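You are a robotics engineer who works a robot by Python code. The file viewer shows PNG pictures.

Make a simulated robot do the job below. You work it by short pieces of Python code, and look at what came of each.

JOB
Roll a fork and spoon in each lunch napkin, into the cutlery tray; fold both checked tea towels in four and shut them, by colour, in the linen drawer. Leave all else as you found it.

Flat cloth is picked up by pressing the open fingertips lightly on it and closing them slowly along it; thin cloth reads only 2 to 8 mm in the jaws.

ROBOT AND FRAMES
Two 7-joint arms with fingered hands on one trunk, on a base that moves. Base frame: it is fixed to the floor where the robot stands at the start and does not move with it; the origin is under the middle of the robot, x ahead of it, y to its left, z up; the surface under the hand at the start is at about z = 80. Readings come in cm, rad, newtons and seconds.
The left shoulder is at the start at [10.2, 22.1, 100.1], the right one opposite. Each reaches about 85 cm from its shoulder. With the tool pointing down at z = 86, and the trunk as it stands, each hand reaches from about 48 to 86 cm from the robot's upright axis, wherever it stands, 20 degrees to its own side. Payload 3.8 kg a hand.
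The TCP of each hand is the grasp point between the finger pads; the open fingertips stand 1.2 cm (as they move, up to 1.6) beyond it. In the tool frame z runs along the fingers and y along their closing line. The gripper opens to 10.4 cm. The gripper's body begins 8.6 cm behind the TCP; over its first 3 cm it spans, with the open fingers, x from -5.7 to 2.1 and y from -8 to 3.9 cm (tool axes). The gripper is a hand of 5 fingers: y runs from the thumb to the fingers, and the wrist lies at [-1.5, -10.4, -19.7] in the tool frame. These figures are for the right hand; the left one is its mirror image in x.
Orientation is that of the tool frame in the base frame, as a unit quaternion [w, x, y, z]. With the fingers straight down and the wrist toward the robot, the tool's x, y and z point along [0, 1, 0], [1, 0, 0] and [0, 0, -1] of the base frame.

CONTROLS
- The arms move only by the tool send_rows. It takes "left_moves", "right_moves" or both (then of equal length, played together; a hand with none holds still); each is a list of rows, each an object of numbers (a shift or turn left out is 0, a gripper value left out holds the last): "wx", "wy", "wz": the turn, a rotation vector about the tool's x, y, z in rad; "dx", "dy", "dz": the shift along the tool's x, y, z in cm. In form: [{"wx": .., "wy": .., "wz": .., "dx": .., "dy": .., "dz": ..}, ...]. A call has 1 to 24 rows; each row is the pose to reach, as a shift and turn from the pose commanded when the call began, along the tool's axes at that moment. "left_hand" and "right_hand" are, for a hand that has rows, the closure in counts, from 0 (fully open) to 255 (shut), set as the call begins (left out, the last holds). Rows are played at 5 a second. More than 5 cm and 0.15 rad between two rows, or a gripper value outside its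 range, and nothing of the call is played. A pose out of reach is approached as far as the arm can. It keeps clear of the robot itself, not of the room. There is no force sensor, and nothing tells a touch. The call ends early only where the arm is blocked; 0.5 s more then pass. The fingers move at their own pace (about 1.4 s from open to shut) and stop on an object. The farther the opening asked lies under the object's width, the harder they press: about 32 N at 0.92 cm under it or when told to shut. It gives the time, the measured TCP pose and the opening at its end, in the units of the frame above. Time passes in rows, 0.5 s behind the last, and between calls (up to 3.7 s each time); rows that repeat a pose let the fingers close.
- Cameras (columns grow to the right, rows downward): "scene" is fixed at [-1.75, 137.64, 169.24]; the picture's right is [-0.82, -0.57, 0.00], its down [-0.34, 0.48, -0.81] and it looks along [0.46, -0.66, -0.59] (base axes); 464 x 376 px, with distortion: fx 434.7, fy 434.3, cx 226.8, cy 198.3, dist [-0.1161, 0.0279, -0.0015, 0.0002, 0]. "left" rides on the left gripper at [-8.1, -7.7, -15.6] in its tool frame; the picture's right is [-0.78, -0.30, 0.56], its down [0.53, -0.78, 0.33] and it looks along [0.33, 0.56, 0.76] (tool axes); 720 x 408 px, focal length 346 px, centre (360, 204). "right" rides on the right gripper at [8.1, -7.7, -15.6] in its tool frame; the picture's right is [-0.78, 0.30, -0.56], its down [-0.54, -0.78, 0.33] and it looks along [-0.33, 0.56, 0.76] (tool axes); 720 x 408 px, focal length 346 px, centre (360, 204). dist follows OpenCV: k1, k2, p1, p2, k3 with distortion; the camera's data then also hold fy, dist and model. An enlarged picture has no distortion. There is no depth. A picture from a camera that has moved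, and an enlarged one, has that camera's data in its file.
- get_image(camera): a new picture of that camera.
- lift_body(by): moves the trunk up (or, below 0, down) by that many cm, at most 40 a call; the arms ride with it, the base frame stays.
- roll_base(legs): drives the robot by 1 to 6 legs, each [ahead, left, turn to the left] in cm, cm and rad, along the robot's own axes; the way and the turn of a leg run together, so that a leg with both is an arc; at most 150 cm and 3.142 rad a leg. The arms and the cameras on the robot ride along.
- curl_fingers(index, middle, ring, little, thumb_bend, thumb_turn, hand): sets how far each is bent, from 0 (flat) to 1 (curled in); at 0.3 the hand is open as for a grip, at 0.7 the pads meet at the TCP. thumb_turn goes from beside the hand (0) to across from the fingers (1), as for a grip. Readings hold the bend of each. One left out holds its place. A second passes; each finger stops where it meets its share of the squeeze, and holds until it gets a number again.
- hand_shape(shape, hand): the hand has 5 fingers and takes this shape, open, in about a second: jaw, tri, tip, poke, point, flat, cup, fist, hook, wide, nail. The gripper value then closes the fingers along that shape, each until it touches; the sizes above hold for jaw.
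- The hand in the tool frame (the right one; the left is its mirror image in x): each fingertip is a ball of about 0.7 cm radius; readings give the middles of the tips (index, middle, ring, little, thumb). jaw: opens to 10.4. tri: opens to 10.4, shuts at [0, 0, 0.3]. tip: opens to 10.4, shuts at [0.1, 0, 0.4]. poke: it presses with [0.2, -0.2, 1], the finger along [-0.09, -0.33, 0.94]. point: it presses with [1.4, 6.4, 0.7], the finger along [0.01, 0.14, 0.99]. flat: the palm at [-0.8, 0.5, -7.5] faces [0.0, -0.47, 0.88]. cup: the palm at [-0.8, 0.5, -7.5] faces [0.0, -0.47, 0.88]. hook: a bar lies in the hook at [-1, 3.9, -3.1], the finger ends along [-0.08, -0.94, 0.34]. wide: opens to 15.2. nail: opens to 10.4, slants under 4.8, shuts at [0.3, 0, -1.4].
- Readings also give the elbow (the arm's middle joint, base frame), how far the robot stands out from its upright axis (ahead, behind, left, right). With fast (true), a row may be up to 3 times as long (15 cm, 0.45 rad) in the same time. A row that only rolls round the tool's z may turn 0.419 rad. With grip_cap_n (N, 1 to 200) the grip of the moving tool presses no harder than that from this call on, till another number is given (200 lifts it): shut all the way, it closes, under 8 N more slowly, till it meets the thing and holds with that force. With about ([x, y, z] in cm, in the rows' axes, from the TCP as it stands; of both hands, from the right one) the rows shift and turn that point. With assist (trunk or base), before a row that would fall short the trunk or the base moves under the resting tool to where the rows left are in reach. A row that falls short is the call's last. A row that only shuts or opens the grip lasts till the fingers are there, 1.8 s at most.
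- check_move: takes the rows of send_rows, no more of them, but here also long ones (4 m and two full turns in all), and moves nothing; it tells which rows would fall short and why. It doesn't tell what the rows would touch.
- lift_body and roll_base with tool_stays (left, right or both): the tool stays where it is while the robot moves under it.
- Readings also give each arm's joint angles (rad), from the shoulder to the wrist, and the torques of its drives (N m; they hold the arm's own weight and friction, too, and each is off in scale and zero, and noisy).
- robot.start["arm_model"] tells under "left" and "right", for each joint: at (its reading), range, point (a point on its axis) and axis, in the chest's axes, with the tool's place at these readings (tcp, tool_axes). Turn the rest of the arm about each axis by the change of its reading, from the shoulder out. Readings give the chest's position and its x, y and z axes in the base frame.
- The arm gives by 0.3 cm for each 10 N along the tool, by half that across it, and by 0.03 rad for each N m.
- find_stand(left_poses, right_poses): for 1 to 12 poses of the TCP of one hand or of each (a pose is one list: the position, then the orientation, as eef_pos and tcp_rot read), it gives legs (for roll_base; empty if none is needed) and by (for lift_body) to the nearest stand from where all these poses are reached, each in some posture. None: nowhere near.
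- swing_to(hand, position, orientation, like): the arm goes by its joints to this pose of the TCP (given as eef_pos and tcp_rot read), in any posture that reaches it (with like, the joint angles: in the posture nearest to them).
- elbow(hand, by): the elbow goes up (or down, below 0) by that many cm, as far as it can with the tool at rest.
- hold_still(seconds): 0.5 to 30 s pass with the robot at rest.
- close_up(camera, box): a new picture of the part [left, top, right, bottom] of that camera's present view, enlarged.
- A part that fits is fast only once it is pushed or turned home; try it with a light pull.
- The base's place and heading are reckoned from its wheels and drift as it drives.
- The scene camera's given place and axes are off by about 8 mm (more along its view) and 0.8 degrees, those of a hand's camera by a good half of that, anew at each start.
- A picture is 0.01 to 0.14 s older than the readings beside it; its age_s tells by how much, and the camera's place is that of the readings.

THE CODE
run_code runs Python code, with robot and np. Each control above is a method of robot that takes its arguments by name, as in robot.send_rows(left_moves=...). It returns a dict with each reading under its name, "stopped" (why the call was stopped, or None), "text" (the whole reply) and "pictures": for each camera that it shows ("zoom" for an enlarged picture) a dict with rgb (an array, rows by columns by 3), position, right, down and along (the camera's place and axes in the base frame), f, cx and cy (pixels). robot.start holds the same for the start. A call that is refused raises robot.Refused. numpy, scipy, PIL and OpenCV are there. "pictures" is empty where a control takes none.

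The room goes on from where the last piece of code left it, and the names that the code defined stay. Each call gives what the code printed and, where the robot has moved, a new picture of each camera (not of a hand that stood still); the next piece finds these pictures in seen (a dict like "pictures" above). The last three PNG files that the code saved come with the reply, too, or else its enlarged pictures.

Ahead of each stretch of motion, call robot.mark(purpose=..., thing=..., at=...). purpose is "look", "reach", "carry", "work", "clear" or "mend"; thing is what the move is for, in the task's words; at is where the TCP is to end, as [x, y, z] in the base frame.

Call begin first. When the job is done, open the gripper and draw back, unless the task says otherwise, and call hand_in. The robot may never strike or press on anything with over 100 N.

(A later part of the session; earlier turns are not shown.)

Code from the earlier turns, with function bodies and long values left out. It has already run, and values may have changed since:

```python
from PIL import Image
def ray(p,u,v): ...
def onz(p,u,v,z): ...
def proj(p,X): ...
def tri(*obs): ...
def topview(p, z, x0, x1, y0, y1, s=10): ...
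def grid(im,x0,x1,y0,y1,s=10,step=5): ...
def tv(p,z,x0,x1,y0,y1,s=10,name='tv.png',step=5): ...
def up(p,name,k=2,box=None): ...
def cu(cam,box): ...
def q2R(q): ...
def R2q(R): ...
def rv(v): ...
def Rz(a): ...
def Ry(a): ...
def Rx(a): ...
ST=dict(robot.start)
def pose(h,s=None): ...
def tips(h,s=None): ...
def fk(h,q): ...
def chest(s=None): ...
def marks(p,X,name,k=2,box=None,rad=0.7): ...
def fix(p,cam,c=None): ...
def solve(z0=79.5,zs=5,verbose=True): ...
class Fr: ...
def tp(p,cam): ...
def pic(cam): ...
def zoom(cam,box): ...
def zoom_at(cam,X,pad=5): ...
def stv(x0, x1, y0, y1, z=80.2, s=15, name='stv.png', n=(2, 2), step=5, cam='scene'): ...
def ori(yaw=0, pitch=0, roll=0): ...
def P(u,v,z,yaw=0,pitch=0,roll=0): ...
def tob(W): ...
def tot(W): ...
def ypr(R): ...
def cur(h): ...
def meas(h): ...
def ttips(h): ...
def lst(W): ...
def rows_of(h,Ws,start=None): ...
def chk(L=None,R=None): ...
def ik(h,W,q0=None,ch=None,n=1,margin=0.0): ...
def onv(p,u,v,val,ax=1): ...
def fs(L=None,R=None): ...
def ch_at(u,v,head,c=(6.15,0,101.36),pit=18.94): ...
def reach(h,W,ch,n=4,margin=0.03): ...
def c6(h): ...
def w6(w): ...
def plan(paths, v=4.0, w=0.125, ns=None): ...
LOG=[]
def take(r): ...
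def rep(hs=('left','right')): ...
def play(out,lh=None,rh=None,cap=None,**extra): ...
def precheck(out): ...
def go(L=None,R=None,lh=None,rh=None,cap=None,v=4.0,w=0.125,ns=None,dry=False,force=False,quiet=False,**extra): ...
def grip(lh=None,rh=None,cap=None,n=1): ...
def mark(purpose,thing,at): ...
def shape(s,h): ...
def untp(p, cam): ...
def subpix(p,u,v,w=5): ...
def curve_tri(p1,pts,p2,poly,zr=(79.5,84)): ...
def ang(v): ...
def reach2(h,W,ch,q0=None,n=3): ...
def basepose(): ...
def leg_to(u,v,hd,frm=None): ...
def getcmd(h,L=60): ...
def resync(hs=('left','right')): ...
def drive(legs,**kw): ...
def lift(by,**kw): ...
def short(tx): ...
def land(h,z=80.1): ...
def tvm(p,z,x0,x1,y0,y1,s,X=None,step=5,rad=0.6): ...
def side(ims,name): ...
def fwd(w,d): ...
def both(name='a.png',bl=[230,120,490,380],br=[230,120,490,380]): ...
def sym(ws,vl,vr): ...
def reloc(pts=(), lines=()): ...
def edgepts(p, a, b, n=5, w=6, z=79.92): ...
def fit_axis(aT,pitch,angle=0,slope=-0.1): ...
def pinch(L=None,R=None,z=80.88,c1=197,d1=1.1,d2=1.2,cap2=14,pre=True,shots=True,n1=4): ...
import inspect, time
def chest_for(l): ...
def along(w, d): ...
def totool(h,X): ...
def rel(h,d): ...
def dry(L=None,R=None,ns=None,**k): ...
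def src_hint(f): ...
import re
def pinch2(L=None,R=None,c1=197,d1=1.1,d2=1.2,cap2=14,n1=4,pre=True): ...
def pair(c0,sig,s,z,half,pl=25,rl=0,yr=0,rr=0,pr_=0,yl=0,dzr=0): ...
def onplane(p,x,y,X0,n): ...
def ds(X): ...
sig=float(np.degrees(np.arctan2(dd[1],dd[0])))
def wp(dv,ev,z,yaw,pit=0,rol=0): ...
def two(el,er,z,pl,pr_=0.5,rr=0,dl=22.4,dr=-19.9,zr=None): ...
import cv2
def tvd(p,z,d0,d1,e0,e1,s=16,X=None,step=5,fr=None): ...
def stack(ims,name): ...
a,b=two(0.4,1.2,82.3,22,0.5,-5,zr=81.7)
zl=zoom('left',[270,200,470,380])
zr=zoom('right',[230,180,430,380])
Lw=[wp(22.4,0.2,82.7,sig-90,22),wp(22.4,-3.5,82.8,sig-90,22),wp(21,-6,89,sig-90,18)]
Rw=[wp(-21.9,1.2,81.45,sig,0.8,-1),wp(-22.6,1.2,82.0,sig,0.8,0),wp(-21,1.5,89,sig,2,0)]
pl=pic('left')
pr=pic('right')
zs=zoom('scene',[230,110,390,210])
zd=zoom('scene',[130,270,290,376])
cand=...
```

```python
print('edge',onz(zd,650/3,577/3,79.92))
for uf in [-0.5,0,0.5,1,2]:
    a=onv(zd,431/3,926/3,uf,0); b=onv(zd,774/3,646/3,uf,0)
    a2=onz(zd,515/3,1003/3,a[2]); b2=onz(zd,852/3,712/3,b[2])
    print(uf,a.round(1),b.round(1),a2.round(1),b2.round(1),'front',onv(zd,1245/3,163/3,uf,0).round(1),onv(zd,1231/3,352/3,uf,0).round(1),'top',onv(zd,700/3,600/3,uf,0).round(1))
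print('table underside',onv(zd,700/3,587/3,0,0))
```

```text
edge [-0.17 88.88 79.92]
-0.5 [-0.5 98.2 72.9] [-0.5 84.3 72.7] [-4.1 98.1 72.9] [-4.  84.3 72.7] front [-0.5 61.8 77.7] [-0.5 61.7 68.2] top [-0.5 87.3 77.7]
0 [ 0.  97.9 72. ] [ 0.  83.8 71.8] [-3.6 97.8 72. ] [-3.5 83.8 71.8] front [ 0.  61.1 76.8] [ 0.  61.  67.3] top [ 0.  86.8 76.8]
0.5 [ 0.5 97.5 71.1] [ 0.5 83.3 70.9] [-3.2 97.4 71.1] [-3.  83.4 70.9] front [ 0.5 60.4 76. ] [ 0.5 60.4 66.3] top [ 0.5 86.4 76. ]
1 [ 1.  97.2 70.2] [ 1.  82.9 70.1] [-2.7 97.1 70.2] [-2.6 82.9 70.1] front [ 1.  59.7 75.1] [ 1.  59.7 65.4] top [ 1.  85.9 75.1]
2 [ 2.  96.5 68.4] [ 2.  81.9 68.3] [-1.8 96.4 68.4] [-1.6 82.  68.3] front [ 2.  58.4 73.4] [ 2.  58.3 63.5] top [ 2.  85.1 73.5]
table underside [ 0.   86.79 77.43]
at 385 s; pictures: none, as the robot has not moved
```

```python
for pit,rol in [(45,40),(35,30),(45,20),(30,45)]:
    g=(-3.6,88,72,0,pit,rol)
    Lw=[(10,48,96,-15,20,10),(-10,74,90,0,pit,rol),along(g,-6),g,(-30,88,72,0,pit,rol)]
    print(pit,rol,dry(L=Lw,ns=[5,7,4,2,7])[:260])
for bu,bv,hd in [(-36.4,26.6,0),(-36.4,26.6,30),(-36.4,26.6,45),(-30,26.6,0),(-30,26.6,20),(-30,26.6,35),(-30,18,35),(-30,10,35),(-30,10,50)]:
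    ch=ch_at(bu,bv,hd,(3.7,0,109.25),12.4)
    print(bu,bv,hd,reach2('left',P(*wp(0.3,0.8,80.9,sig-90)),ch),reach2('right',P(*wp(0.3,15,80.9,sig+90)),ch),reach2('right',P(*wp(0.3,15,80.9,sig+65)),ch),reach2('right',P(*wp(0.3,15,80.9,sig-90)),ch))
```

```text
45 40 27 rows left hand would fall short: row 5, 6, 7, 8, 9, 10, 11, 12, 13, 14, 15, 16, 17, 18, 19, 20, 21, 22, 23, 24 (row 5: joint 4 at its end (1 is at the shoulder); short by 7.3 cm and 0.122 rad; another posture of the arm reaches the last pose; with assist th
35 30 27 rows left hand would fall short: row 5, 6, 7, 8, 9, 10, 11, 12, 13, 14, 15, 16, 17, 18, 19, 20, 21, 22, 23, 24 (row 5: joint 4 at its end (1 is at the shoulder); short by 7.1 cm and 0.122 rad; another posture of the arm reaches the last pose; with assist th
45 20 27 rows left hand would fall short: row 5, 6, 7, 8, 9, 10, 11, 12, 13, 14, 15, 16, 17, 18, 19, 20, 21, 22, 23, 24 (row 5: joint 4 at its end (1 is at the shoulder); short by 7.4 cm and 0.105 rad; another posture of the arm reaches the last pose; with assist th
30 45 27 rows left hand would fall short: row 5, 6, 7, 8, 9, 10, 11, 12, 13, 14, 15, 16, 17, 18, 19, 20, 21, 22, 23, 24 (row 5: joint 4 at its end (1 is at the shoulder); short by 7.1 cm and 0.122 rad; another posture of the arm reaches the last pose; with assist th
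-36.4 26.6 0 0.0 6.1 4.6 0.0
-36.4 26.6 30 5.4 0.0 0.0 0.0
-36.4 26.6 45 11.8 0.0 0.0 0.0
-30 26.6 0 0.0 1.8 0.4 0.0
-30 26.6 20 0.0 0.0 0.0 0.0
-30 26.6 35 4.9 0.0 0.0 0.0
-30 18 35 0.0 0.0 0.0 0.0
-30 10 35 0.0 0.0 0.0 0.0
-30 10 50 1.6 0.0 0.0 0.0
at 385 s; pictures: scene
```

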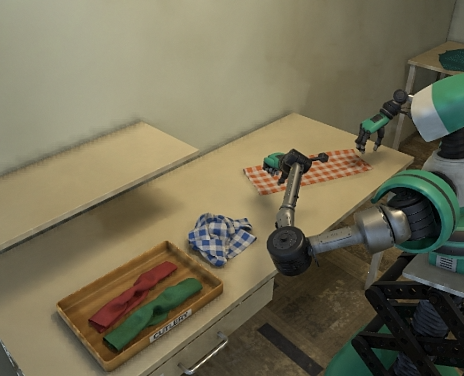

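```python
for pit,rol in [(45,40),(35,30),(45,20),(30,45)]:
    g=(-3.6,89,72,0,pit,rol)
    Lw=[(21,55,97,-10,20,10),(8,82,95,0,30,rol),(-10,87,84,0,pit,rol),along(g,-5),g,(-31,89,72,0,pit,rol)]
    s=dry(L=Lw,ns=[5,6,5,2,1,6]); print(pit,rol,s[:260])
```

```text
45 40 30 rows every row is in reach
35 30 30 rows every row is in reach
45 20 30 rows every row is in reach
30 45 30 rows every row is in reach
at 385 s; pictures: scene
```

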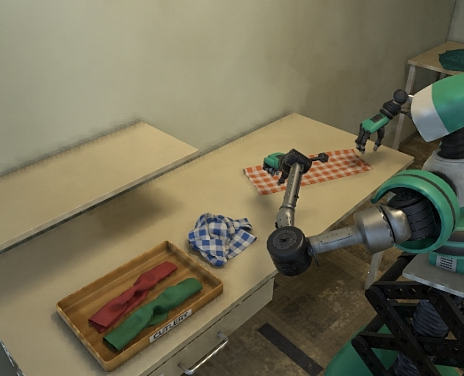

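```python
mark('reach','handle of the linen drawer',(-3.6,89,72))
Lw=[(21,55,97,-10,20,10),(8,82,95,0,30,20),(-9,88,86,0,42,20),(-9.5,87,78,0,45,20)]
go(L=Lw,ns=[5,6,5,2],lh=150)
pl=pic('left'); up(pl,'a.png',k=2); zd=zoom('scene',[130,270,290,376])
```

```text
left at [-9.43 87.04 77.97] [-0.4 45.2 20.5] err [ 0.07  0.04 -0.03] w 4.21 tipz [79.42 79.89 81.69 82.37 75.75] elbow [-47.  72. 111.]
at 390 s; pictures: scene, left, a.png
```

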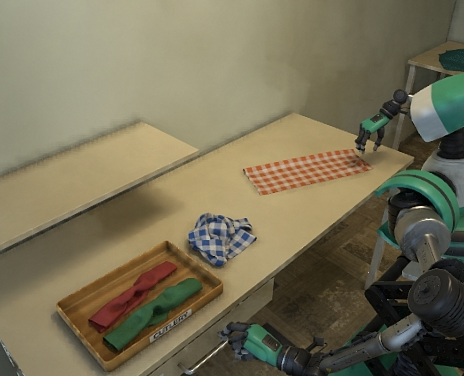

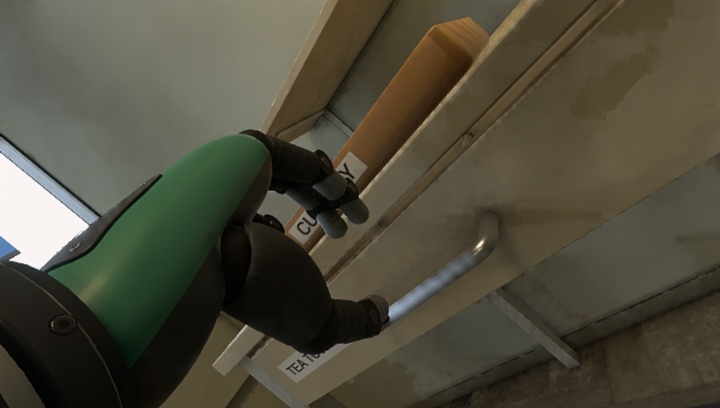

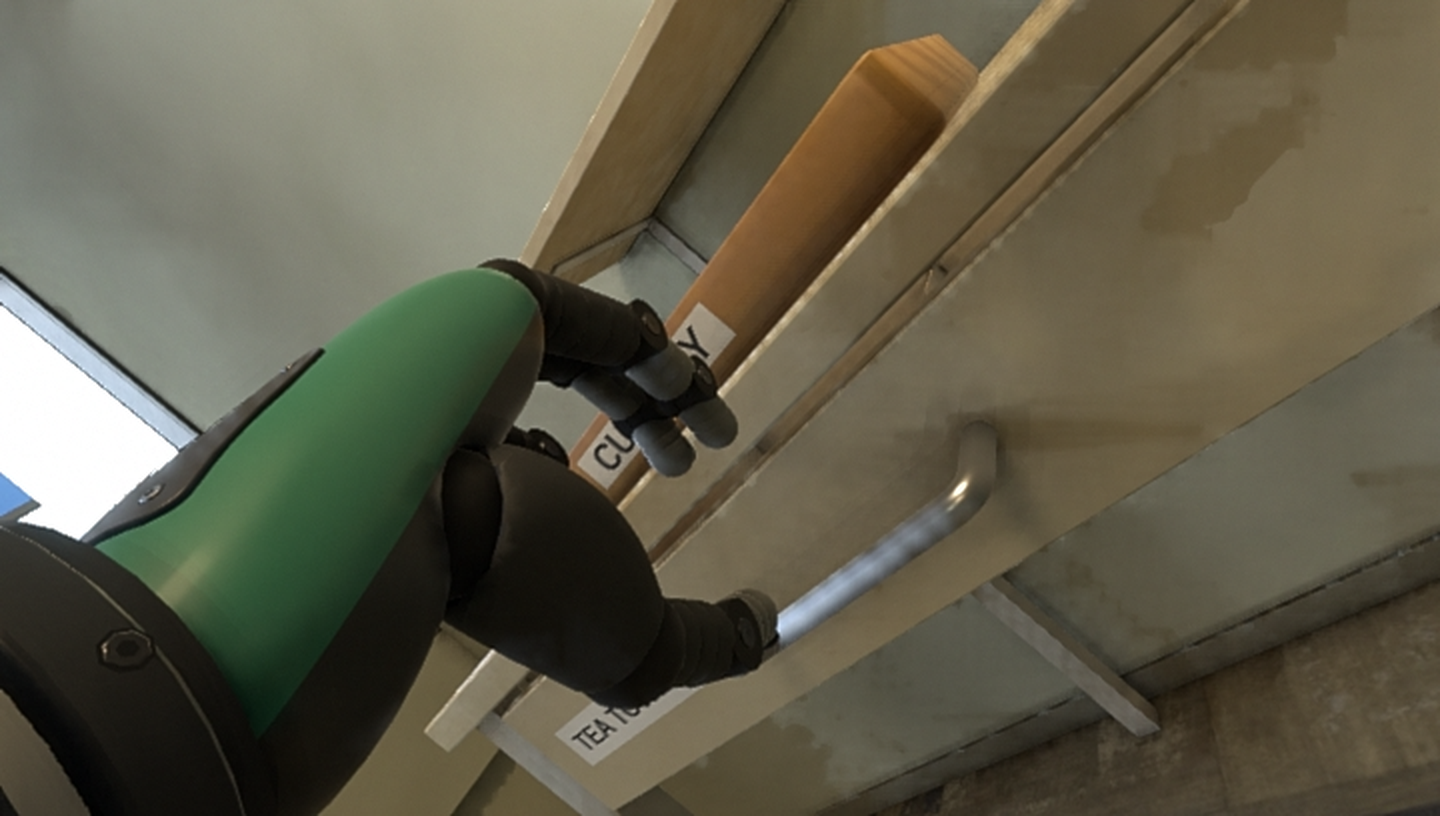

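```python
print('post',tri((pl,978/2,432/2),(zd,774/3,646/3)))
# bar axis: intersect the planes of both views
def ray(p,x,y):
    a=onz(p,x,y,60.0); b=onz(p,x,y,75.0); return a,b
def barpt(v):
    A=[];B=[]
    for p,q1,q2 in [(pl,(800/2,620/2),(945/2,519/2)),(zd,(560/3,980/3),(820/3,752/3))]:
        a1,b1=ray(p,*q1); a2,b2=ray(p,*q2); n=np.cross(b1-a1,a2-a1); n/=np.linalg.norm(n)
        A.append([n[0],n[2]]); B.append(n@a1-n[1]*v)
    return np.linalg.solve(A,B)
print(barpt(87),barpt(90))
X=[np.array([barpt(v)[0],v,barpt(v)[1]]) for v in (85,87,89,91)]
marks(pl,X,'a.png',k=2,rad=0.55)
```

```text
post (array([-0.09, 83.88, 72.04]), [0.03, 0.03])
Traceback (most recent call last):
  File "code187", line 4, in ray
    a=onz(p,x,y,60.0); b=onz(p,x,y,75.0); return a,b
  File "code3", line 16, in onz
    o,d=ray(p,u,v); return o+d*(z-o[2])/d[2]
        ~~~^^^^^^^
  File "code187", line 4, in ray
    a=onz(p,x,y,60.0); b=onz(p,x,y,75.0); return a,b
  File "code3", line 16, in onz
    o,d=ray(p,u,v); return o+d*(z-o[2])/d[2]
        ~~~^^^^^^^
RecursionError: maximum recursion depth exceeded
at 390 s; pictures: none, as the robot has not moved
```

```python
ps=pic('scene')
for p in (pl,zd,ps): print({k:v for k,v in p.items() if k!='rgb'})
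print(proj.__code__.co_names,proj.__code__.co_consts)
def ray(p,u,v):
    f=p['f']; fy=p.get('fy',f)
    x=(u-p['cx'])/f; y=(v-p['cy'])/fy
    if p.get('dist') is not None:
        K=np.array([[f,0,p['cx']],[0,fy,p['cy']],[0,0,1.]])
        x,y=cv2.undistortPoints(np.array([[[u,v]]],float),K,np.array(p['dist'],float))[0,0]
    d_=x*np.array(p['right'])+y*np.array(p['down'])+np.array(p['along'])
    return np.array(p['position'],float),d_/np.linalg.norm(d_)
for p in (pl,zd,ps):
    X=onz(p,100,300,72.0); print(X,proj(p,X[None]))
print('post',tri((pl,978/2,432/2),(zd,774/3,646/3)))
```

```text
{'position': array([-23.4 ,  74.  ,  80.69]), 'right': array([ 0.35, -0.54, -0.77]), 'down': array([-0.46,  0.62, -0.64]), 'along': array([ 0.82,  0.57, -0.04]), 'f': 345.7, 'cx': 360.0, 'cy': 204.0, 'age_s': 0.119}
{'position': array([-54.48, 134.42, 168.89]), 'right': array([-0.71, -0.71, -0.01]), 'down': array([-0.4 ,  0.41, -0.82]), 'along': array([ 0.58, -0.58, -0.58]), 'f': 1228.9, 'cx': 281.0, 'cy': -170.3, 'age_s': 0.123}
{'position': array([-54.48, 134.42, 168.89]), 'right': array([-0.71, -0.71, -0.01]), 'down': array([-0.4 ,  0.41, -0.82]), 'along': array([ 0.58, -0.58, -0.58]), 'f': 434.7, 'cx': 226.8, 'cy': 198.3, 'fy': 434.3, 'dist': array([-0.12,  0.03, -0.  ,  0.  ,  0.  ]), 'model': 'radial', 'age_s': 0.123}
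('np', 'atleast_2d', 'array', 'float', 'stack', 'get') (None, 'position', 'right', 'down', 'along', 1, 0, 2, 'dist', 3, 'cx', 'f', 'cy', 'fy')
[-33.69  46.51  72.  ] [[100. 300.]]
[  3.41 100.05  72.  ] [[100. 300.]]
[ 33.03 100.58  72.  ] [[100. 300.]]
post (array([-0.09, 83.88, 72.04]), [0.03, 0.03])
at 390 s; pictures: none, as the robot has not moved
```

```python
def barpt(v):
    A_=[];B_=[]
    for p,q1,q2 in [(pl,(800/2,620/2),(945/2,519/2)),(zd,(560/3,980/3),(820/3,752/3))]:
        o,d1=ray(p,*q1); _,d2=ray(p,*q2); n_=np.cross(d1,d2); n_/=np.linalg.norm(n_)
        A_.append([n_[0],n_[2]]); B_.append(n_@o-n_[1]*v)
    return np.linalg.solve(A_,B_)
print(barpt(87),barpt(90))
Xb=[np.array([barpt(v)[0],v,barpt(v)[1]]) for v in (85,87,89,91)]
marks(pl,Xb,'a.png',k=2,rad=0.55)
used=set()
for f in [go,plan,precheck,play,pic,zoom,tri,proj,mark,drive,leg_to,lift,reach2,ch_at,c6,P,ori,ttips,land,rep,resync,take,shape,tvm,marks,basepose,reloc,tp]:
    used|=set(f.__code__.co_names)
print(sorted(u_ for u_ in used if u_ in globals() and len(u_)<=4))
```

```text
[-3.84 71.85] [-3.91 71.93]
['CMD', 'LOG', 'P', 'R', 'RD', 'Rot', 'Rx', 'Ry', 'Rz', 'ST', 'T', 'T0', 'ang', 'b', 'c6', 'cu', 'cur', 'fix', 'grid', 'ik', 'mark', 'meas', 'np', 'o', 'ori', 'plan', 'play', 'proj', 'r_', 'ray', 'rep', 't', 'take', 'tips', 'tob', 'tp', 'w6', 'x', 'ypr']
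at 390 s; pictures: a.png
```

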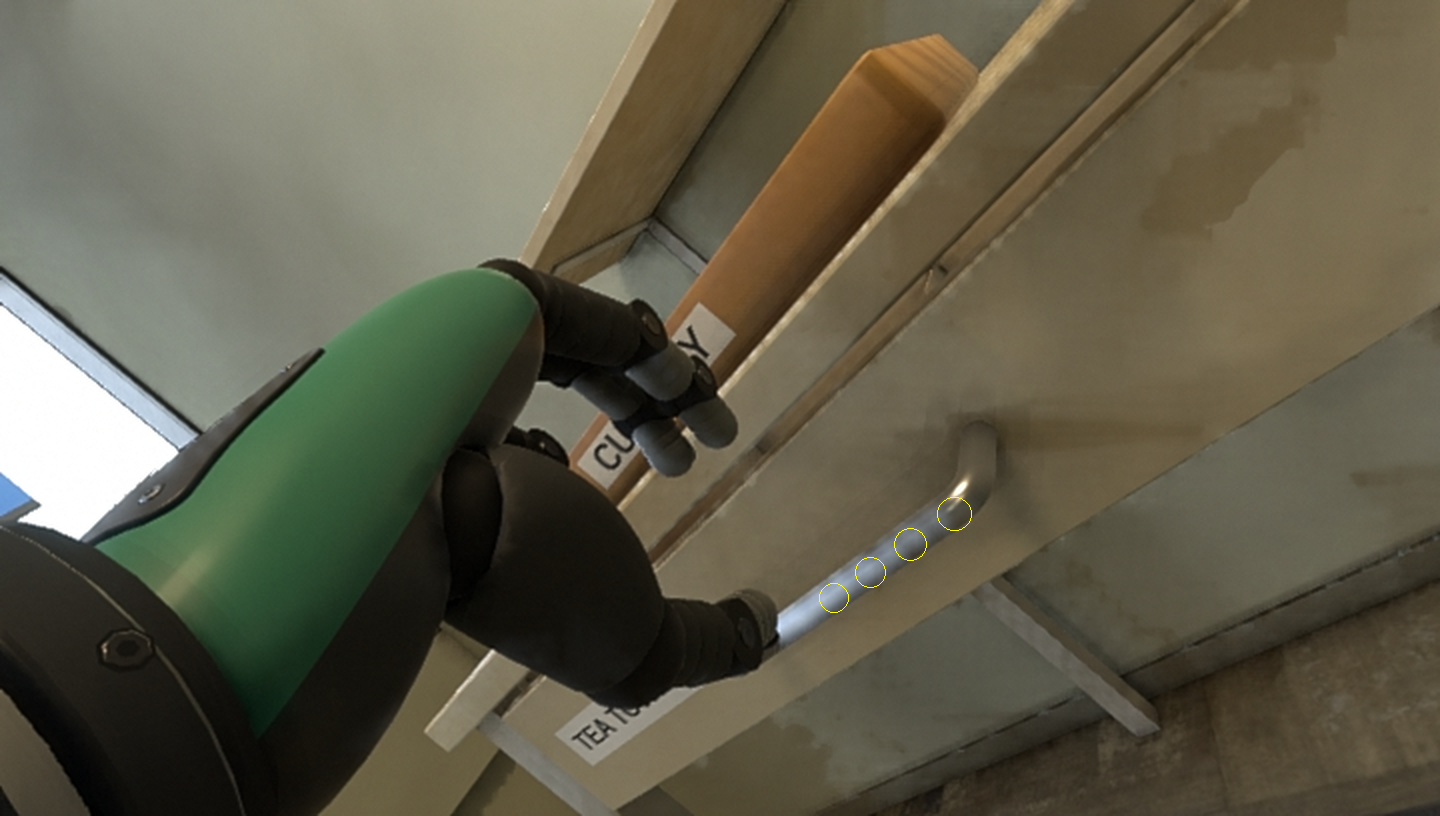

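```python
gh=(-3.5,90,71.55,0,45,12)
go(L=[along(gh,-4),gh],lh=168,ns=[3,3],quiet=True)
go(L=[gh],lh=255,cap=30,ns=[4]); print(ST['left_fingertips'])
mark('work','pull the linen drawer open',(-7.5,90,71.55))
go(L=[(-7.5,90,71.55,0,45,12)],ns=[4]); print(ST['left_fingertips'],ST['left_joint torques'])
```

```text
left at [-3.5  90.06 71.14] [ 0.3 44.9 11.5] err [-0.    0.06 -0.41] w 0.06 tipz [70.82 71.34 75.46 75.95 70.6 ] elbow [-36.  77. 107.]
[[-0.93, 0.03, 0.3], [1.03, 0.14, 0.07], [2.5, -0.64, -6.36], [3.6, -0.72, -6.92], [0.03, -0.63, 0.14]]
left at [-7.18 89.99 71.21] [ 0.2 45.2 11.7] err [ 0.32 -0.01 -0.34] w 0.02 tipz [70.96 71.37 75.88 76.17 70.67] elbow [-36.  77. 108.]
[[-0.69, 0.04, 0.26], [0.88, 0.13, 0.08], [2.51, -0.35, -6.61], [3.76, -0.58, -7.01], [0.03, -0.63, 0.14]] [0.08, 13.63, 4.43, -6.87, 1.4, 2.75, -0.21]
at 395 s; pictures: scene, left
```

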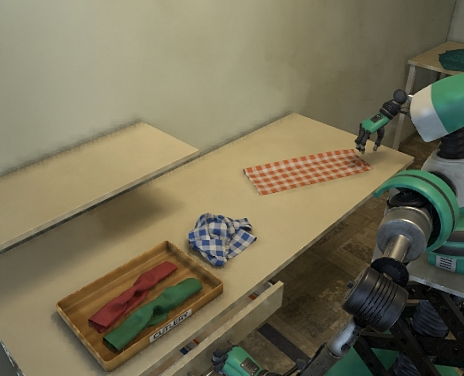

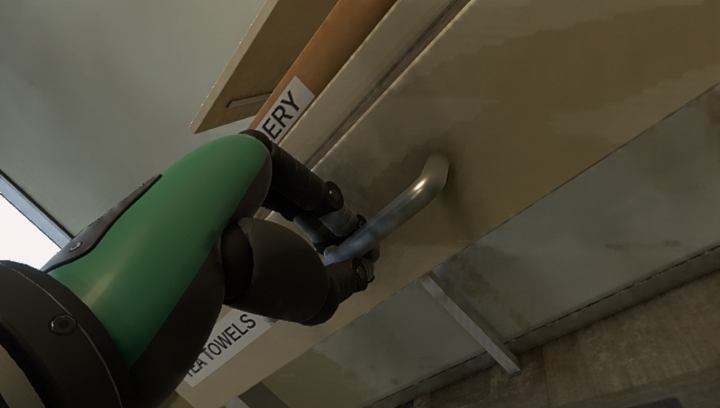

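```python
mark('work','pull the linen drawer open',(-27.5,90,71.4))
s=dry(L=[(-27.5,90,71.4,0,45,12)],ns=[12]); print(s)
if 'every row' in s: go(L=[(-27.5,90,71.4,0,45,12)],ns=[12]); print(ST['left_fingertips'],ST['left_joint torques'])
zd=zoom('scene',[120,250,380,376]); up(zd,'s.png',k=3)
```

```text
12 rows every row is in reach
left at [-27.2   89.93  71.16] [ 0.6 45.6 11.2] err [ 0.3  -0.07 -0.24] w 0.01 tipz [70.95 71.32 75.79 76.07 70.73] elbow [-30.  78. 103.]
[[-0.89, 0.08, 0.21], [0.88, 0.13, 0.08], [2.51, -0.35, -6.61], [3.76, -0.58, -7.01], [0.01, -0.48, 0.13]] [-7.49, 26.81, -3.23, -6.14, 1.7, 1.47, -0.35]
at 398 s; pictures: scene, left, s.png
```

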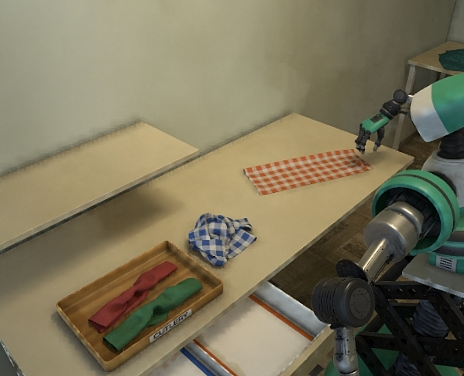

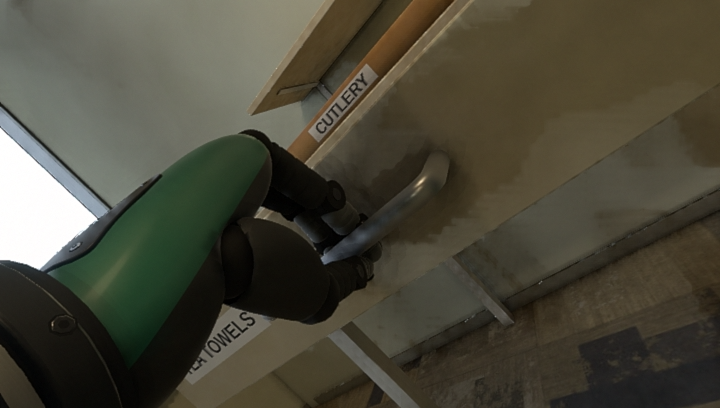

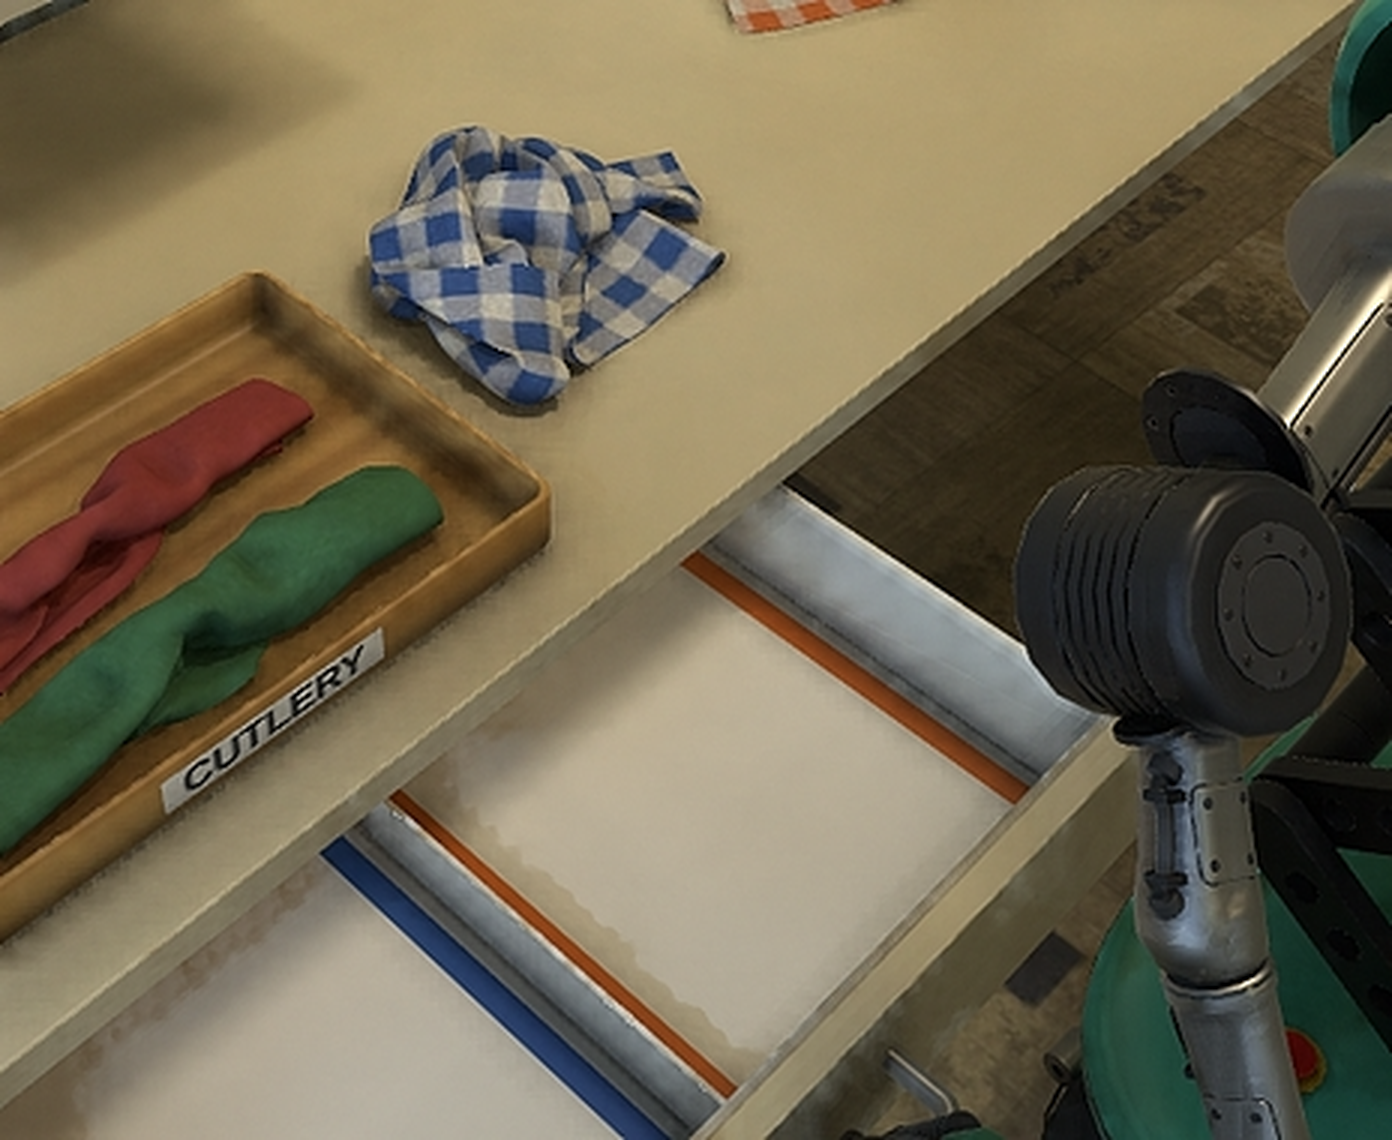

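```python
for z in [68,69,70]:
    print(z,'orange R stripe',onz(zd,690/3,560/3,z).round(1),onz(zd,1020/3,796/3,z).round(1),'orange L',onz(zd,400/3,797/3,z).round(1),'blue R',onz(zd,333/3,848/3,z).round(1),'wall foot',onz(zd,715/3,548/3,z).round(1))
for z in [74,75,76]: print(z,'side top',onz(zd,783/3,486/3,z).round(1))
for z in [71,72,73,74]: print(z,'divider top',onz(zd,390/3,803/3,z).round(1))
print('front top',onz(zd,1000/3,840/3,76.8),onz(zd,1015/3,870/3,76.8))
tvm(zd,69,-28,12,56,112,18).save('t.png')
```

```text
68 orange R stripe [ 5.3 65.3 68. ] [-18.1  65.2  68. ] orange L [ 5.1 88.3 68. ] blue R [ 5.3 92.8 68. ] wall foot [ 4.9 63.6 68. ]
69 orange R stripe [ 4.8 66.  69. ] [-18.5  65.9  69. ] orange L [ 4.5 88.7 69. ] blue R [ 4.7 93.2 69. ] wall foot [ 4.3 64.3 69. ]
70 orange R stripe [ 4.2 66.7 70. ] [-18.9  66.6  70. ] orange L [ 3.9 89.2 70. ] blue R [ 4.1 93.6 70. ] wall foot [ 3.7 65.  70. ]
74 side top [ 1.8 61.6 74. ]
75 side top [ 1.2 62.3 75. ]
76 side top [ 0.6 63.1 76. ]
71 divider top [ 3.4 90.3 71. ]
72 divider top [ 2.9 90.7 72. ]
73 divider top [ 2.3 91.2 73. ]
74 divider top [ 1.7 91.6 74. ]
front top [-22.09  73.91  76.8 ] [-23.55  74.75  76.8 ]
at 398 s; pictures: t.png
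```

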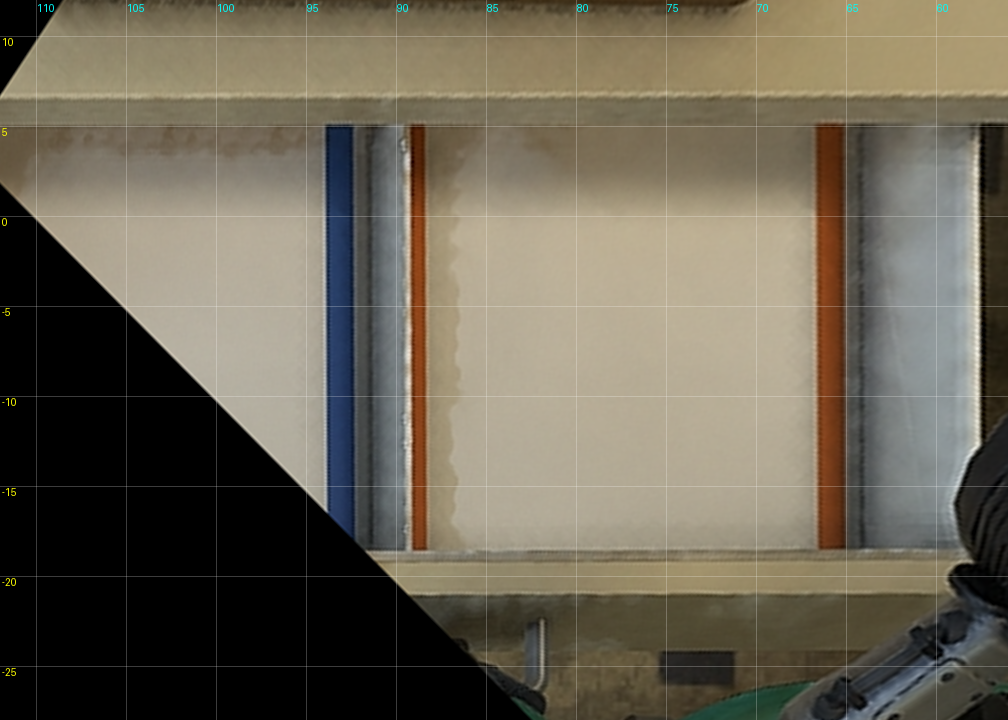

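```python
mark('work','pull the linen drawer open',(-37.5,90,71.4))
print(dry(L=[(-37.5,90,71.4,0,45,12)],ns=[5]))
for uu in [-30.5,-32.5,-34.3,-36,-37.5]:
    go(L=[(uu,90,71.4,0,45,12)],ns=[2],cap=18,lh=255)
    er=(np.array(meas('left')[0]) if False else None)
    du=ttips('left')[0][0]-uu
    print('  tip ahead of aim',round(du,2),ST['left_gripper_width'],ST['stopped'])
    if du>1.15 or ST['left_gripper_width']>0.5 or ST['stopped']: break
zd=zoom('scene',[120,250,380,376]); up(zd,'s.png',k=3)
```

```text
5 rows every row is in reach
left at [-30.29  89.77  71.23] [ 0.7 45.4 11.5] err [ 0.21 -0.23 -0.17] w 0.01 tipz [70.94 71.28 75.88 76.17 70.66] elbow [-34.  77. 103.]
  tip ahead of aim 0.69 0.01 None
left at [-32.43  89.87  71.33] [ 0.7 45.4 11.5] err [ 0.07 -0.13 -0.07] w 0.01 tipz [70.97 71.38 75.98 76.27 70.76] elbow [-35.  77. 103.]
  tip ahead of aim 0.48 0.01 None
left at [-34.09  89.84  71.19] [ 0.6 45.4 11.7] err [ 0.21 -0.16 -0.21] w 0.01 tipz [70.93 71.2  75.84 76.13 70.54] elbow [-37.  76. 102.]
  tip ahead of aim 0.56 0.01 None
left at [-35.86  89.92  71.25] [ 0.6 45.4 11.7] err [ 0.14 -0.08 -0.15] w 0.01 tipz [70.91 71.22 75.9  76.19 70.68] elbow [-38.  75. 102.]
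  tip ahead of aim 0.56 0.01 None
left at [-37.26  89.96  71.22] [ 0.5 45.4 11.8] err [ 0.24 -0.04 -0.18] w 0.01 tipz [70.88 71.19 75.87 76.16 70.65] elbow [-39.  75. 102.]
  tip ahead of aim 0.67 0.01 None
at 403 s; pictures: scene, left, s.png
```

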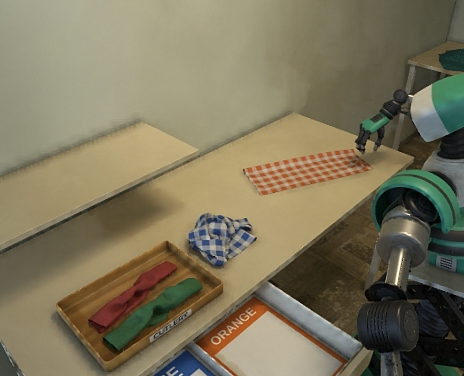

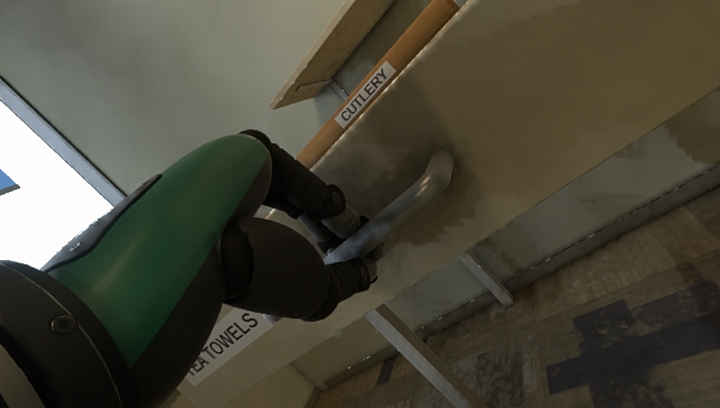

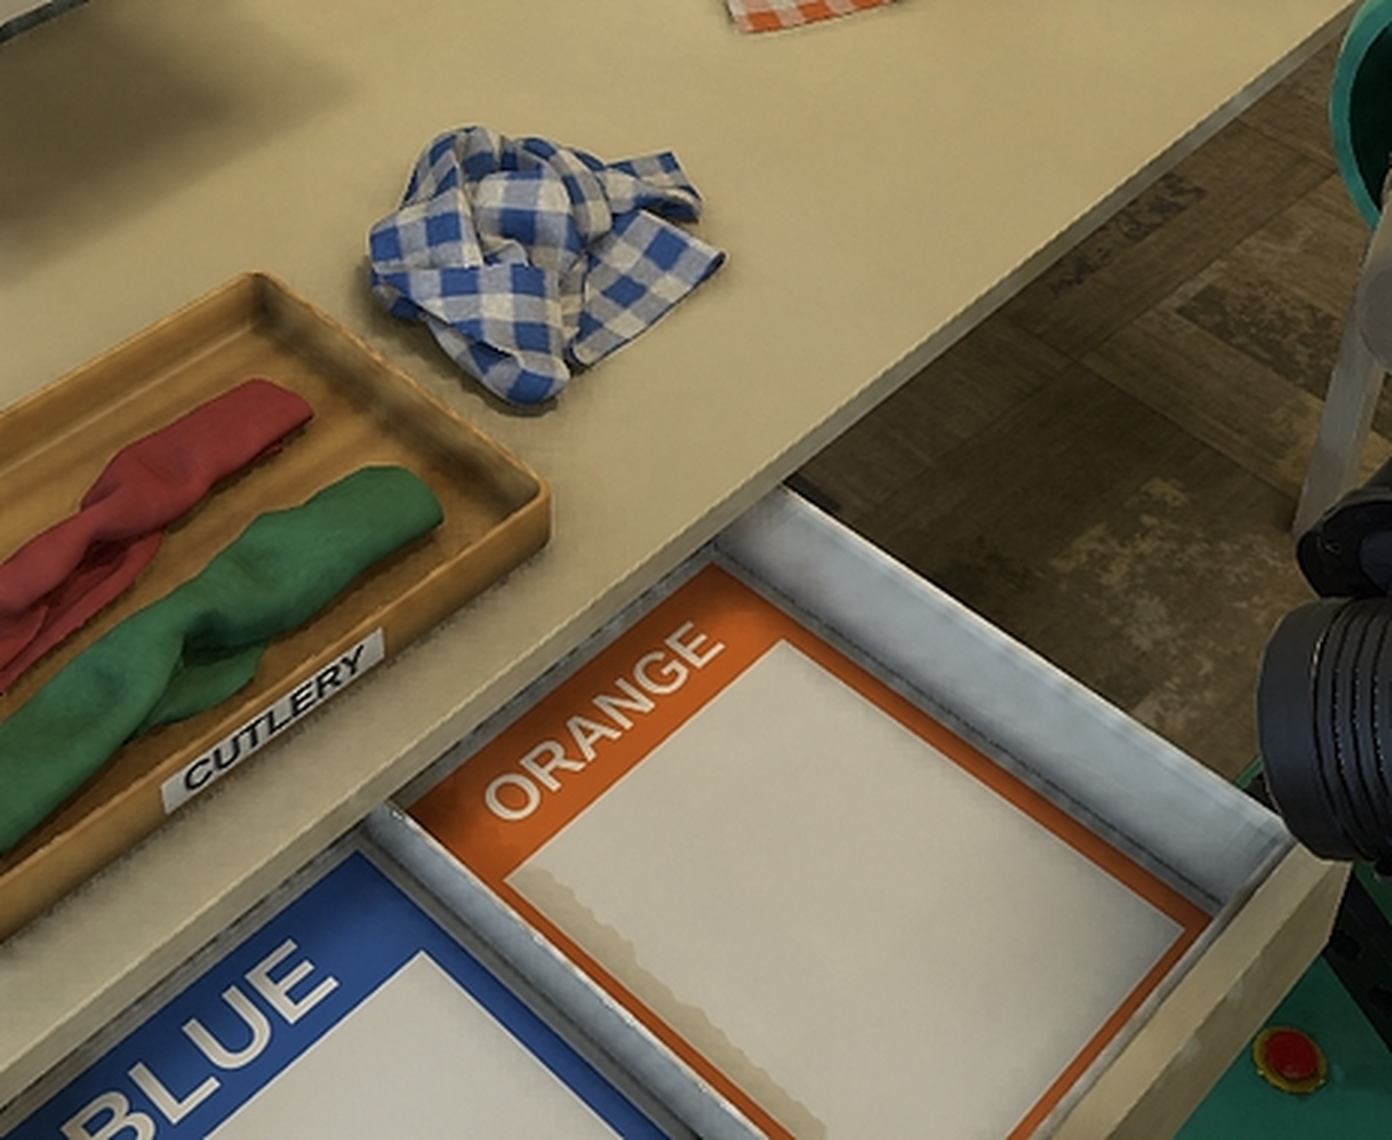

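```python
for z in [68.3,68.6,69]:
    print(z,[onz(zd,x/3,y/3,z).round(1)[:2] for x,y in [(712,560),(783,640),(1187,931),(503,881),(360,850),(424,952),(712,548)]])
print('front top inner/outer',onz(zd,1297/3,842/3,76.8).round(1),onz(zd,1325/3,865/3,76.8).round(1))
CH=((3.7,0,109.25),12.4)
for bu,bv,hd in [(-31,24,20),(-31,20,25),(-33,20,25),(-33,16,30),(-31,16,25),(-34,14,35)]:
    ch=ch_at(bu,bv,hd,*CH)
    print(bu,bv,hd,[reach2('left',P(*wp(0.3,ev,z,sig-90)),ch) for ev,z in [(0.8,80.9),(-1,80.9),(2,106)]],[reach2('right',P(*wp(0.3,ev,z,sig+90)),ch) for ev,z in [(15.5,80.9),(18,80.9),(14,106)]])
```

```text
68.3 [array([ 4.2, 64.6]), array([-2.6, 66.2]), array([-28.8,  66.1]), array([-2.6, 88.1]), array([ 4., 92.]), array([-2.7, 93.6]), array([ 4.9, 63.9])]
68.6 [array([ 4.1, 64.8]), array([-2.7, 66.4]), array([-28.9,  66.3]), array([-2.7, 88.2]), array([ 3.8, 92.1]), array([-2.8, 93.7]), array([ 4.7, 64.1])]
69 [array([ 3.8, 65.1]), array([-2.9, 66.7]), array([-29. ,  66.6]), array([-2.9, 88.4]), array([ 3.6, 92.3]), array([-3.1, 93.9]), array([ 4.5, 64.4])]
front top inner/outer [-32.1  64.1  76.8] [-33.7  64.3  76.8]
-31 24 20 [0.0, 0.0, 0.0] [0.0, 0.0, 2.1]
-31 20 25 [0.0, 0.0, 0.0] [0.0, 0.0, 1.4]
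-33 20 25 [0.0, 0.0, 0.0] [0.0, 0.0, 2.0]
-33 16 30 [0.0, 0.0, 0.0] [0.0, 0.0, 1.3]
-31 16 25 [0.0, 0.0, 0.0] [0.0, 0.0, 0.7]
-34 14 35 [0.0, 0.0, 0.7] [0.0, 0.0, 1.5]
at 403 s; pictures: none, as the robot has not moved
```

```python
mark('clear','handle of the linen drawer',(-41,89,80))
g0=(-37.4,90,71.3,0,45,12)
go(L=[g0],lh=150,ns=[3],quiet=True)
Lw=[along(g0,-4.5),(-38,90,88,0,35,12),(-12,90,98,0,20,8)]
s=dry(L=Lw,ns=[2,4,6]); print(s)
if 'every row' in s: go(L=Lw,ns=[2,4,6],lh=130)
pl=pic('left'); tvm(pl,68.6,-36,8,58,124,14).save('t.png')
```

```text
14 rows left hand would fall short: row 2, 3, 4, 5, 6, 7, 8, 9, 10, 11, 12, 13, 14 (row 2: joint 1, 6 at its end (1 is at the shoulder); short by 1.3 cm and 0.0 rad; another posture of the arm reaches the last pose; with assist the robot looks for a place from which the rows are in reach)
at 405 s; pictures: scene, left, t.png
```

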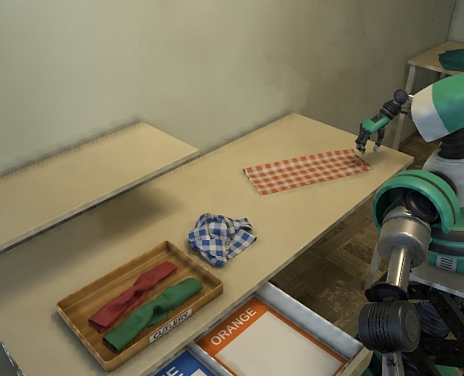

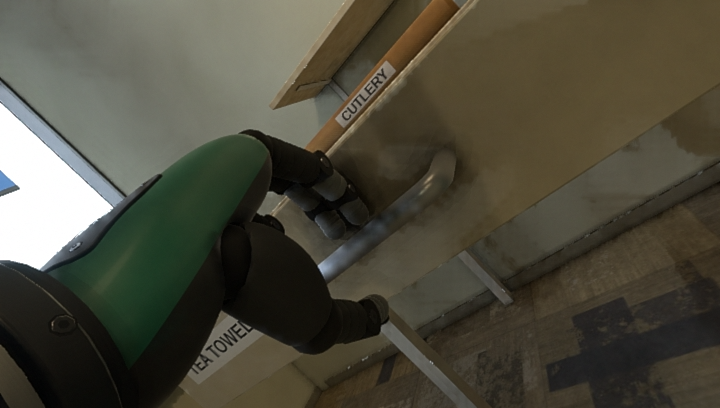

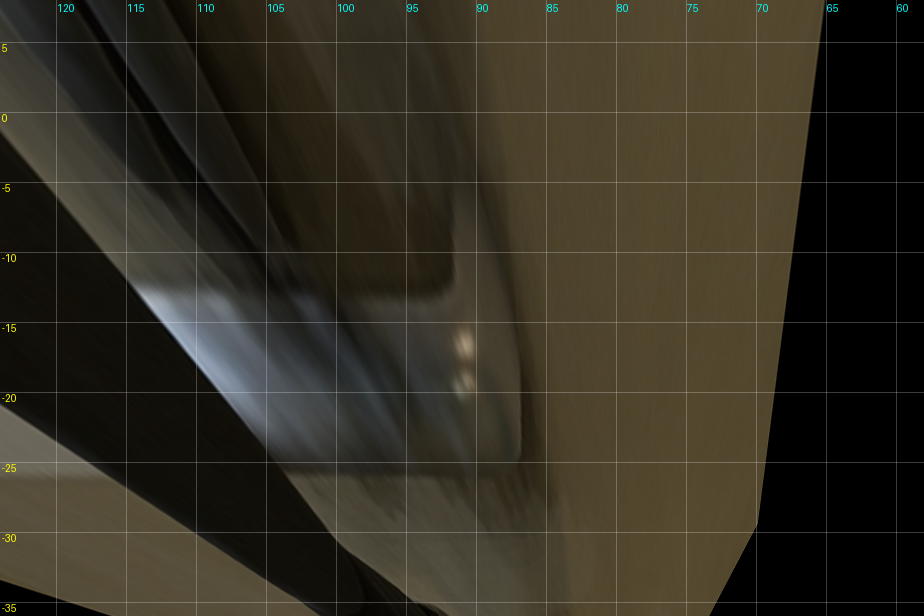

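```python
print(ST['left_joint angles'])
opts={
'a':[(-38.8,90,73.5,0,38,15),(-38.5,90,80,0,28,22),(-35,90,87,10,20,25),(-12,90,98,0,20,15)],
'b':[(-38.8,90,73.5,5,38,15),(-38.5,90,80,20,30,20),(-35,90,87,25,25,20),(-12,90,98,10,20,10)],
'c':[(-38.8,90,73.5,0,40,20),(-38.5,90,80,0,35,35),(-35,90,87,0,25,35),(-12,90,98,0,20,20)],
}
for k_,v_ in opts.items(): print(k_,dry(L=v_,ns=[2,2,2,6])[:230])
```

```text
[-0.915, 1.223, -1.016, 0.979, 1.726, 2.019, 0.288]
a 13 rows left hand would fall short: row 3, 4, 5, 6, 7, 8, 9, 10, 11, 12, 13 (row 3: joint 1, 6 at its end (1 is at the shoulder); short by 2.5 cm and 0.087 rad; another posture of the arm reaches the last pose; with assist the rob
b 14 rows left hand would fall short: row 3, 4, 5, 6, 7, 8, 9, 10, 11, 12, 13, 14 (row 3: joint 1, 6 at its end (1 is at the shoulder); short by 1.7 cm and 0.105 rad; another posture of the arm reaches the last pose; with assist the
c 13 rows left hand would fall short: row 2, 3, 4, 5, 6, 7, 8, 9, 10, 11, 12, 13 (row 2: joint 1, 6 at its end (1 is at the shoulder); short by 0.5 cm and 0.017 rad; another posture of the arm reaches the last pose; with assist the
at 405 s; pictures: scene
```

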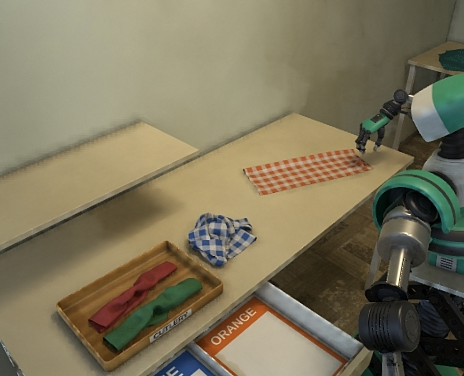

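```python
res=[]
for yaw in [0,20,40,-20]:
  for pit in [10,25,40]:
    for rol in [-15,5]:
      for vv in [90,95]:
        v_=[(-38.8,90,73.5,yaw*0.15,40,10),(-38.5,vv,80.5,yaw*0.6,(pit+40)/2,(rol+10)/2),(-33,vv+1,84,yaw,pit,rol),(-12,92,97,0,20,5)]
        s=dry(L=v_,ns=[2,3,3,6])
        m=re.search(r'row (\d+)',s); res.append((99 if 'every row' in s else int(m.group(1)),yaw,pit,rol,vv))
print(sorted(res,reverse=True)[:14])
```

```text
[(3, 40, 40, 5, 95), (3, 40, 40, 5, 90), (3, 40, 40, -15, 95), (3, 40, 40, -15, 90), (3, 40, 25, 5, 95), (3, 40, 25, 5, 90), (3, 40, 25, -15, 95), (3, 40, 25, -15, 90), (3, 40, 10, 5, 95), (3, 40, 10, 5, 90), (3, 40, 10, -15, 95), (3, 40, 10, -15, 90), (3, 20, 40, 5, 95), (3, 20, 40, 5, 90)]
at 405 s; pictures: scene
```

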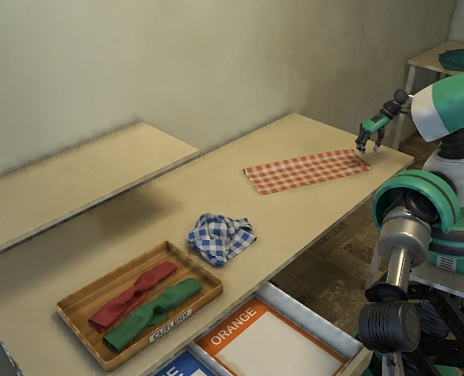

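```python
go(L=[(-38.8,90,73.5,0,38,15)],ns=[2])
ch=ch_at(-32,19.5,25,*CH)
print([reach2('left',P(*wp(0.3,ev,z,sig-90)),ch) for ev,z in [(0.8,80.9),(-1,80.9),(2,106)]],[reach2('right',P(*wp(0.3,ev,z,sig+90)),ch) for ev,z in [(15.5,80.9),(18,80.9),(14,100)]],reach2('left',P(-38.8,90,73.5,0,38,15),ch))
mark('reach','middle of the orange tea towel',wp(0.3,15.5,81,0)[:3])
leg=leg_to(-32,19.5,25); print(leg)
t0=time.time()
try: drive([leg],tool_stays='left')
except Exception as ex: print('ERR',ex)
print(time.time()-t0,ST['left_joint angles'])
```

```text
left at [-38.8   89.92  73.21] [ 0.1 38.  15. ] err [ 0.   -0.08 -0.29] w 4.29 tipz [74.47 74.85 77.48 78.13 71.21] elbow [-37.  77. 105.]
[0.0, 0.0, 0.0] [0.0, 0.0, 0.0] 0.0
[2.744200200420125, -7.987893137005366, 0.4365164038411126]
stopped None base [-36.37  26.65  -0.01] t 406.4
left at [-38.81  89.91  73.22] [ 0.  38.1 15. ] err [-0.06 -0.13 -0.08] w 4.23 tipz [74.48 74.86 77.48 78.13 71.22] elbow [-37.  77. 105.]
right at [10.25 -7.4  89.04] [63.8  2.  -0.1] err [-0.09 -0.1   0.01] w 4.28 tipz [88.81 88.69 94.57 95.2  88.59] elbow [-26. -25. 108.]
4.014080762863159 [-1.155, 1.358, -0.915, 1.19, 1.778, 2.012, 0.182]
at 406 s; pictures: scene, left
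```

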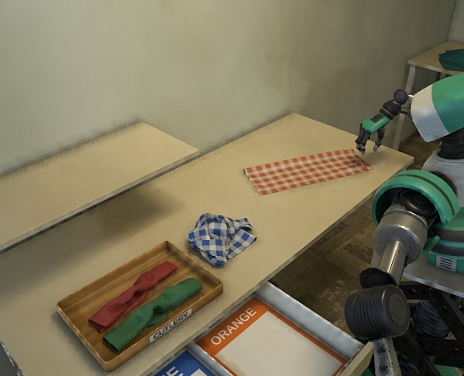

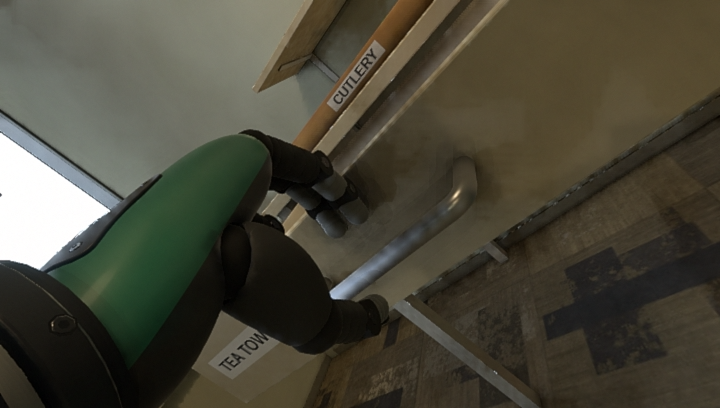

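```python
print(ST['text'][:700])
```

```text
t: 406.4
left_eef_pos: [5.69, 90.53, 73.22]
left_tcp_rot: [0.169, 0.691, 0.634, 0.302]
left_gripper_width: 4.23
left_shape: tri
left_bend: [0.54, 0.53, 0.95, 0.96, 0.54, 1.0]
left_fingertips: [[-0.91, 2.83, 0.39], [0.9, 2.89, 0.43], [2.57, -0.71, -5.49], [3.6, -0.9, -6.23], [-0.01, -2.88, 0.29]]
left_joint angles: [-1.155, 1.358, -0.915, 1.19, 1.778, 2.012, 0.182]
left_joint torques: [-10.64, 3.56, -2.7, -3.8, 0.32, 0.77, -0.13]
left_elbow: [5.11, 77.28, 104.6]
right_eef_pos: [36.87, -13.89, 89.04]
right_tcp_rot: [0.006, 0.312, 0.95, 0.016]
right_gripper_width: 4.28
right_shape: tri
right_bend: [0.53, 0.53, 0.95, 0.96, 0.54, 1.0]
right_fingertips: [[0.9, 2.9, 0.33], [-0.86, 2.93, 0.45], [-2.
at 406 s; pictures: none, as the robot has not moved
```

```python
print(ST['text'][700:])
```

```text
5, -0.65, -5.55], [-3.61, -0.82, -6.19], [-0.03, -2.96, 0.35]]
right_joint angles: [1.042, 1.536, -0.803, 1.843, 2.079, -1.148, -0.925]
right_joint torques: [6.95, 7.81, 7.4, -0.85, 0.58, 0.63, -0.08]
right_elbow: [-1.51, -24.77, 107.56]
trunk travel left (down, up): [-16.7, 28.9]
robot x, y, heading: [-3.04, 27.83, -0.177]
stands out: [53.2, 33.0, 67.9, 57.2]
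chest position: [0.25, 27.18, 109.08]
chest axes: [[0.961, -0.1717, -0.2169], [0.1759, 0.9844, -0.0001], [0.2135, -0.0381, 0.9762]]
cut short: leg 1
at 406 s; pictures: none, as the robot has not moved
```

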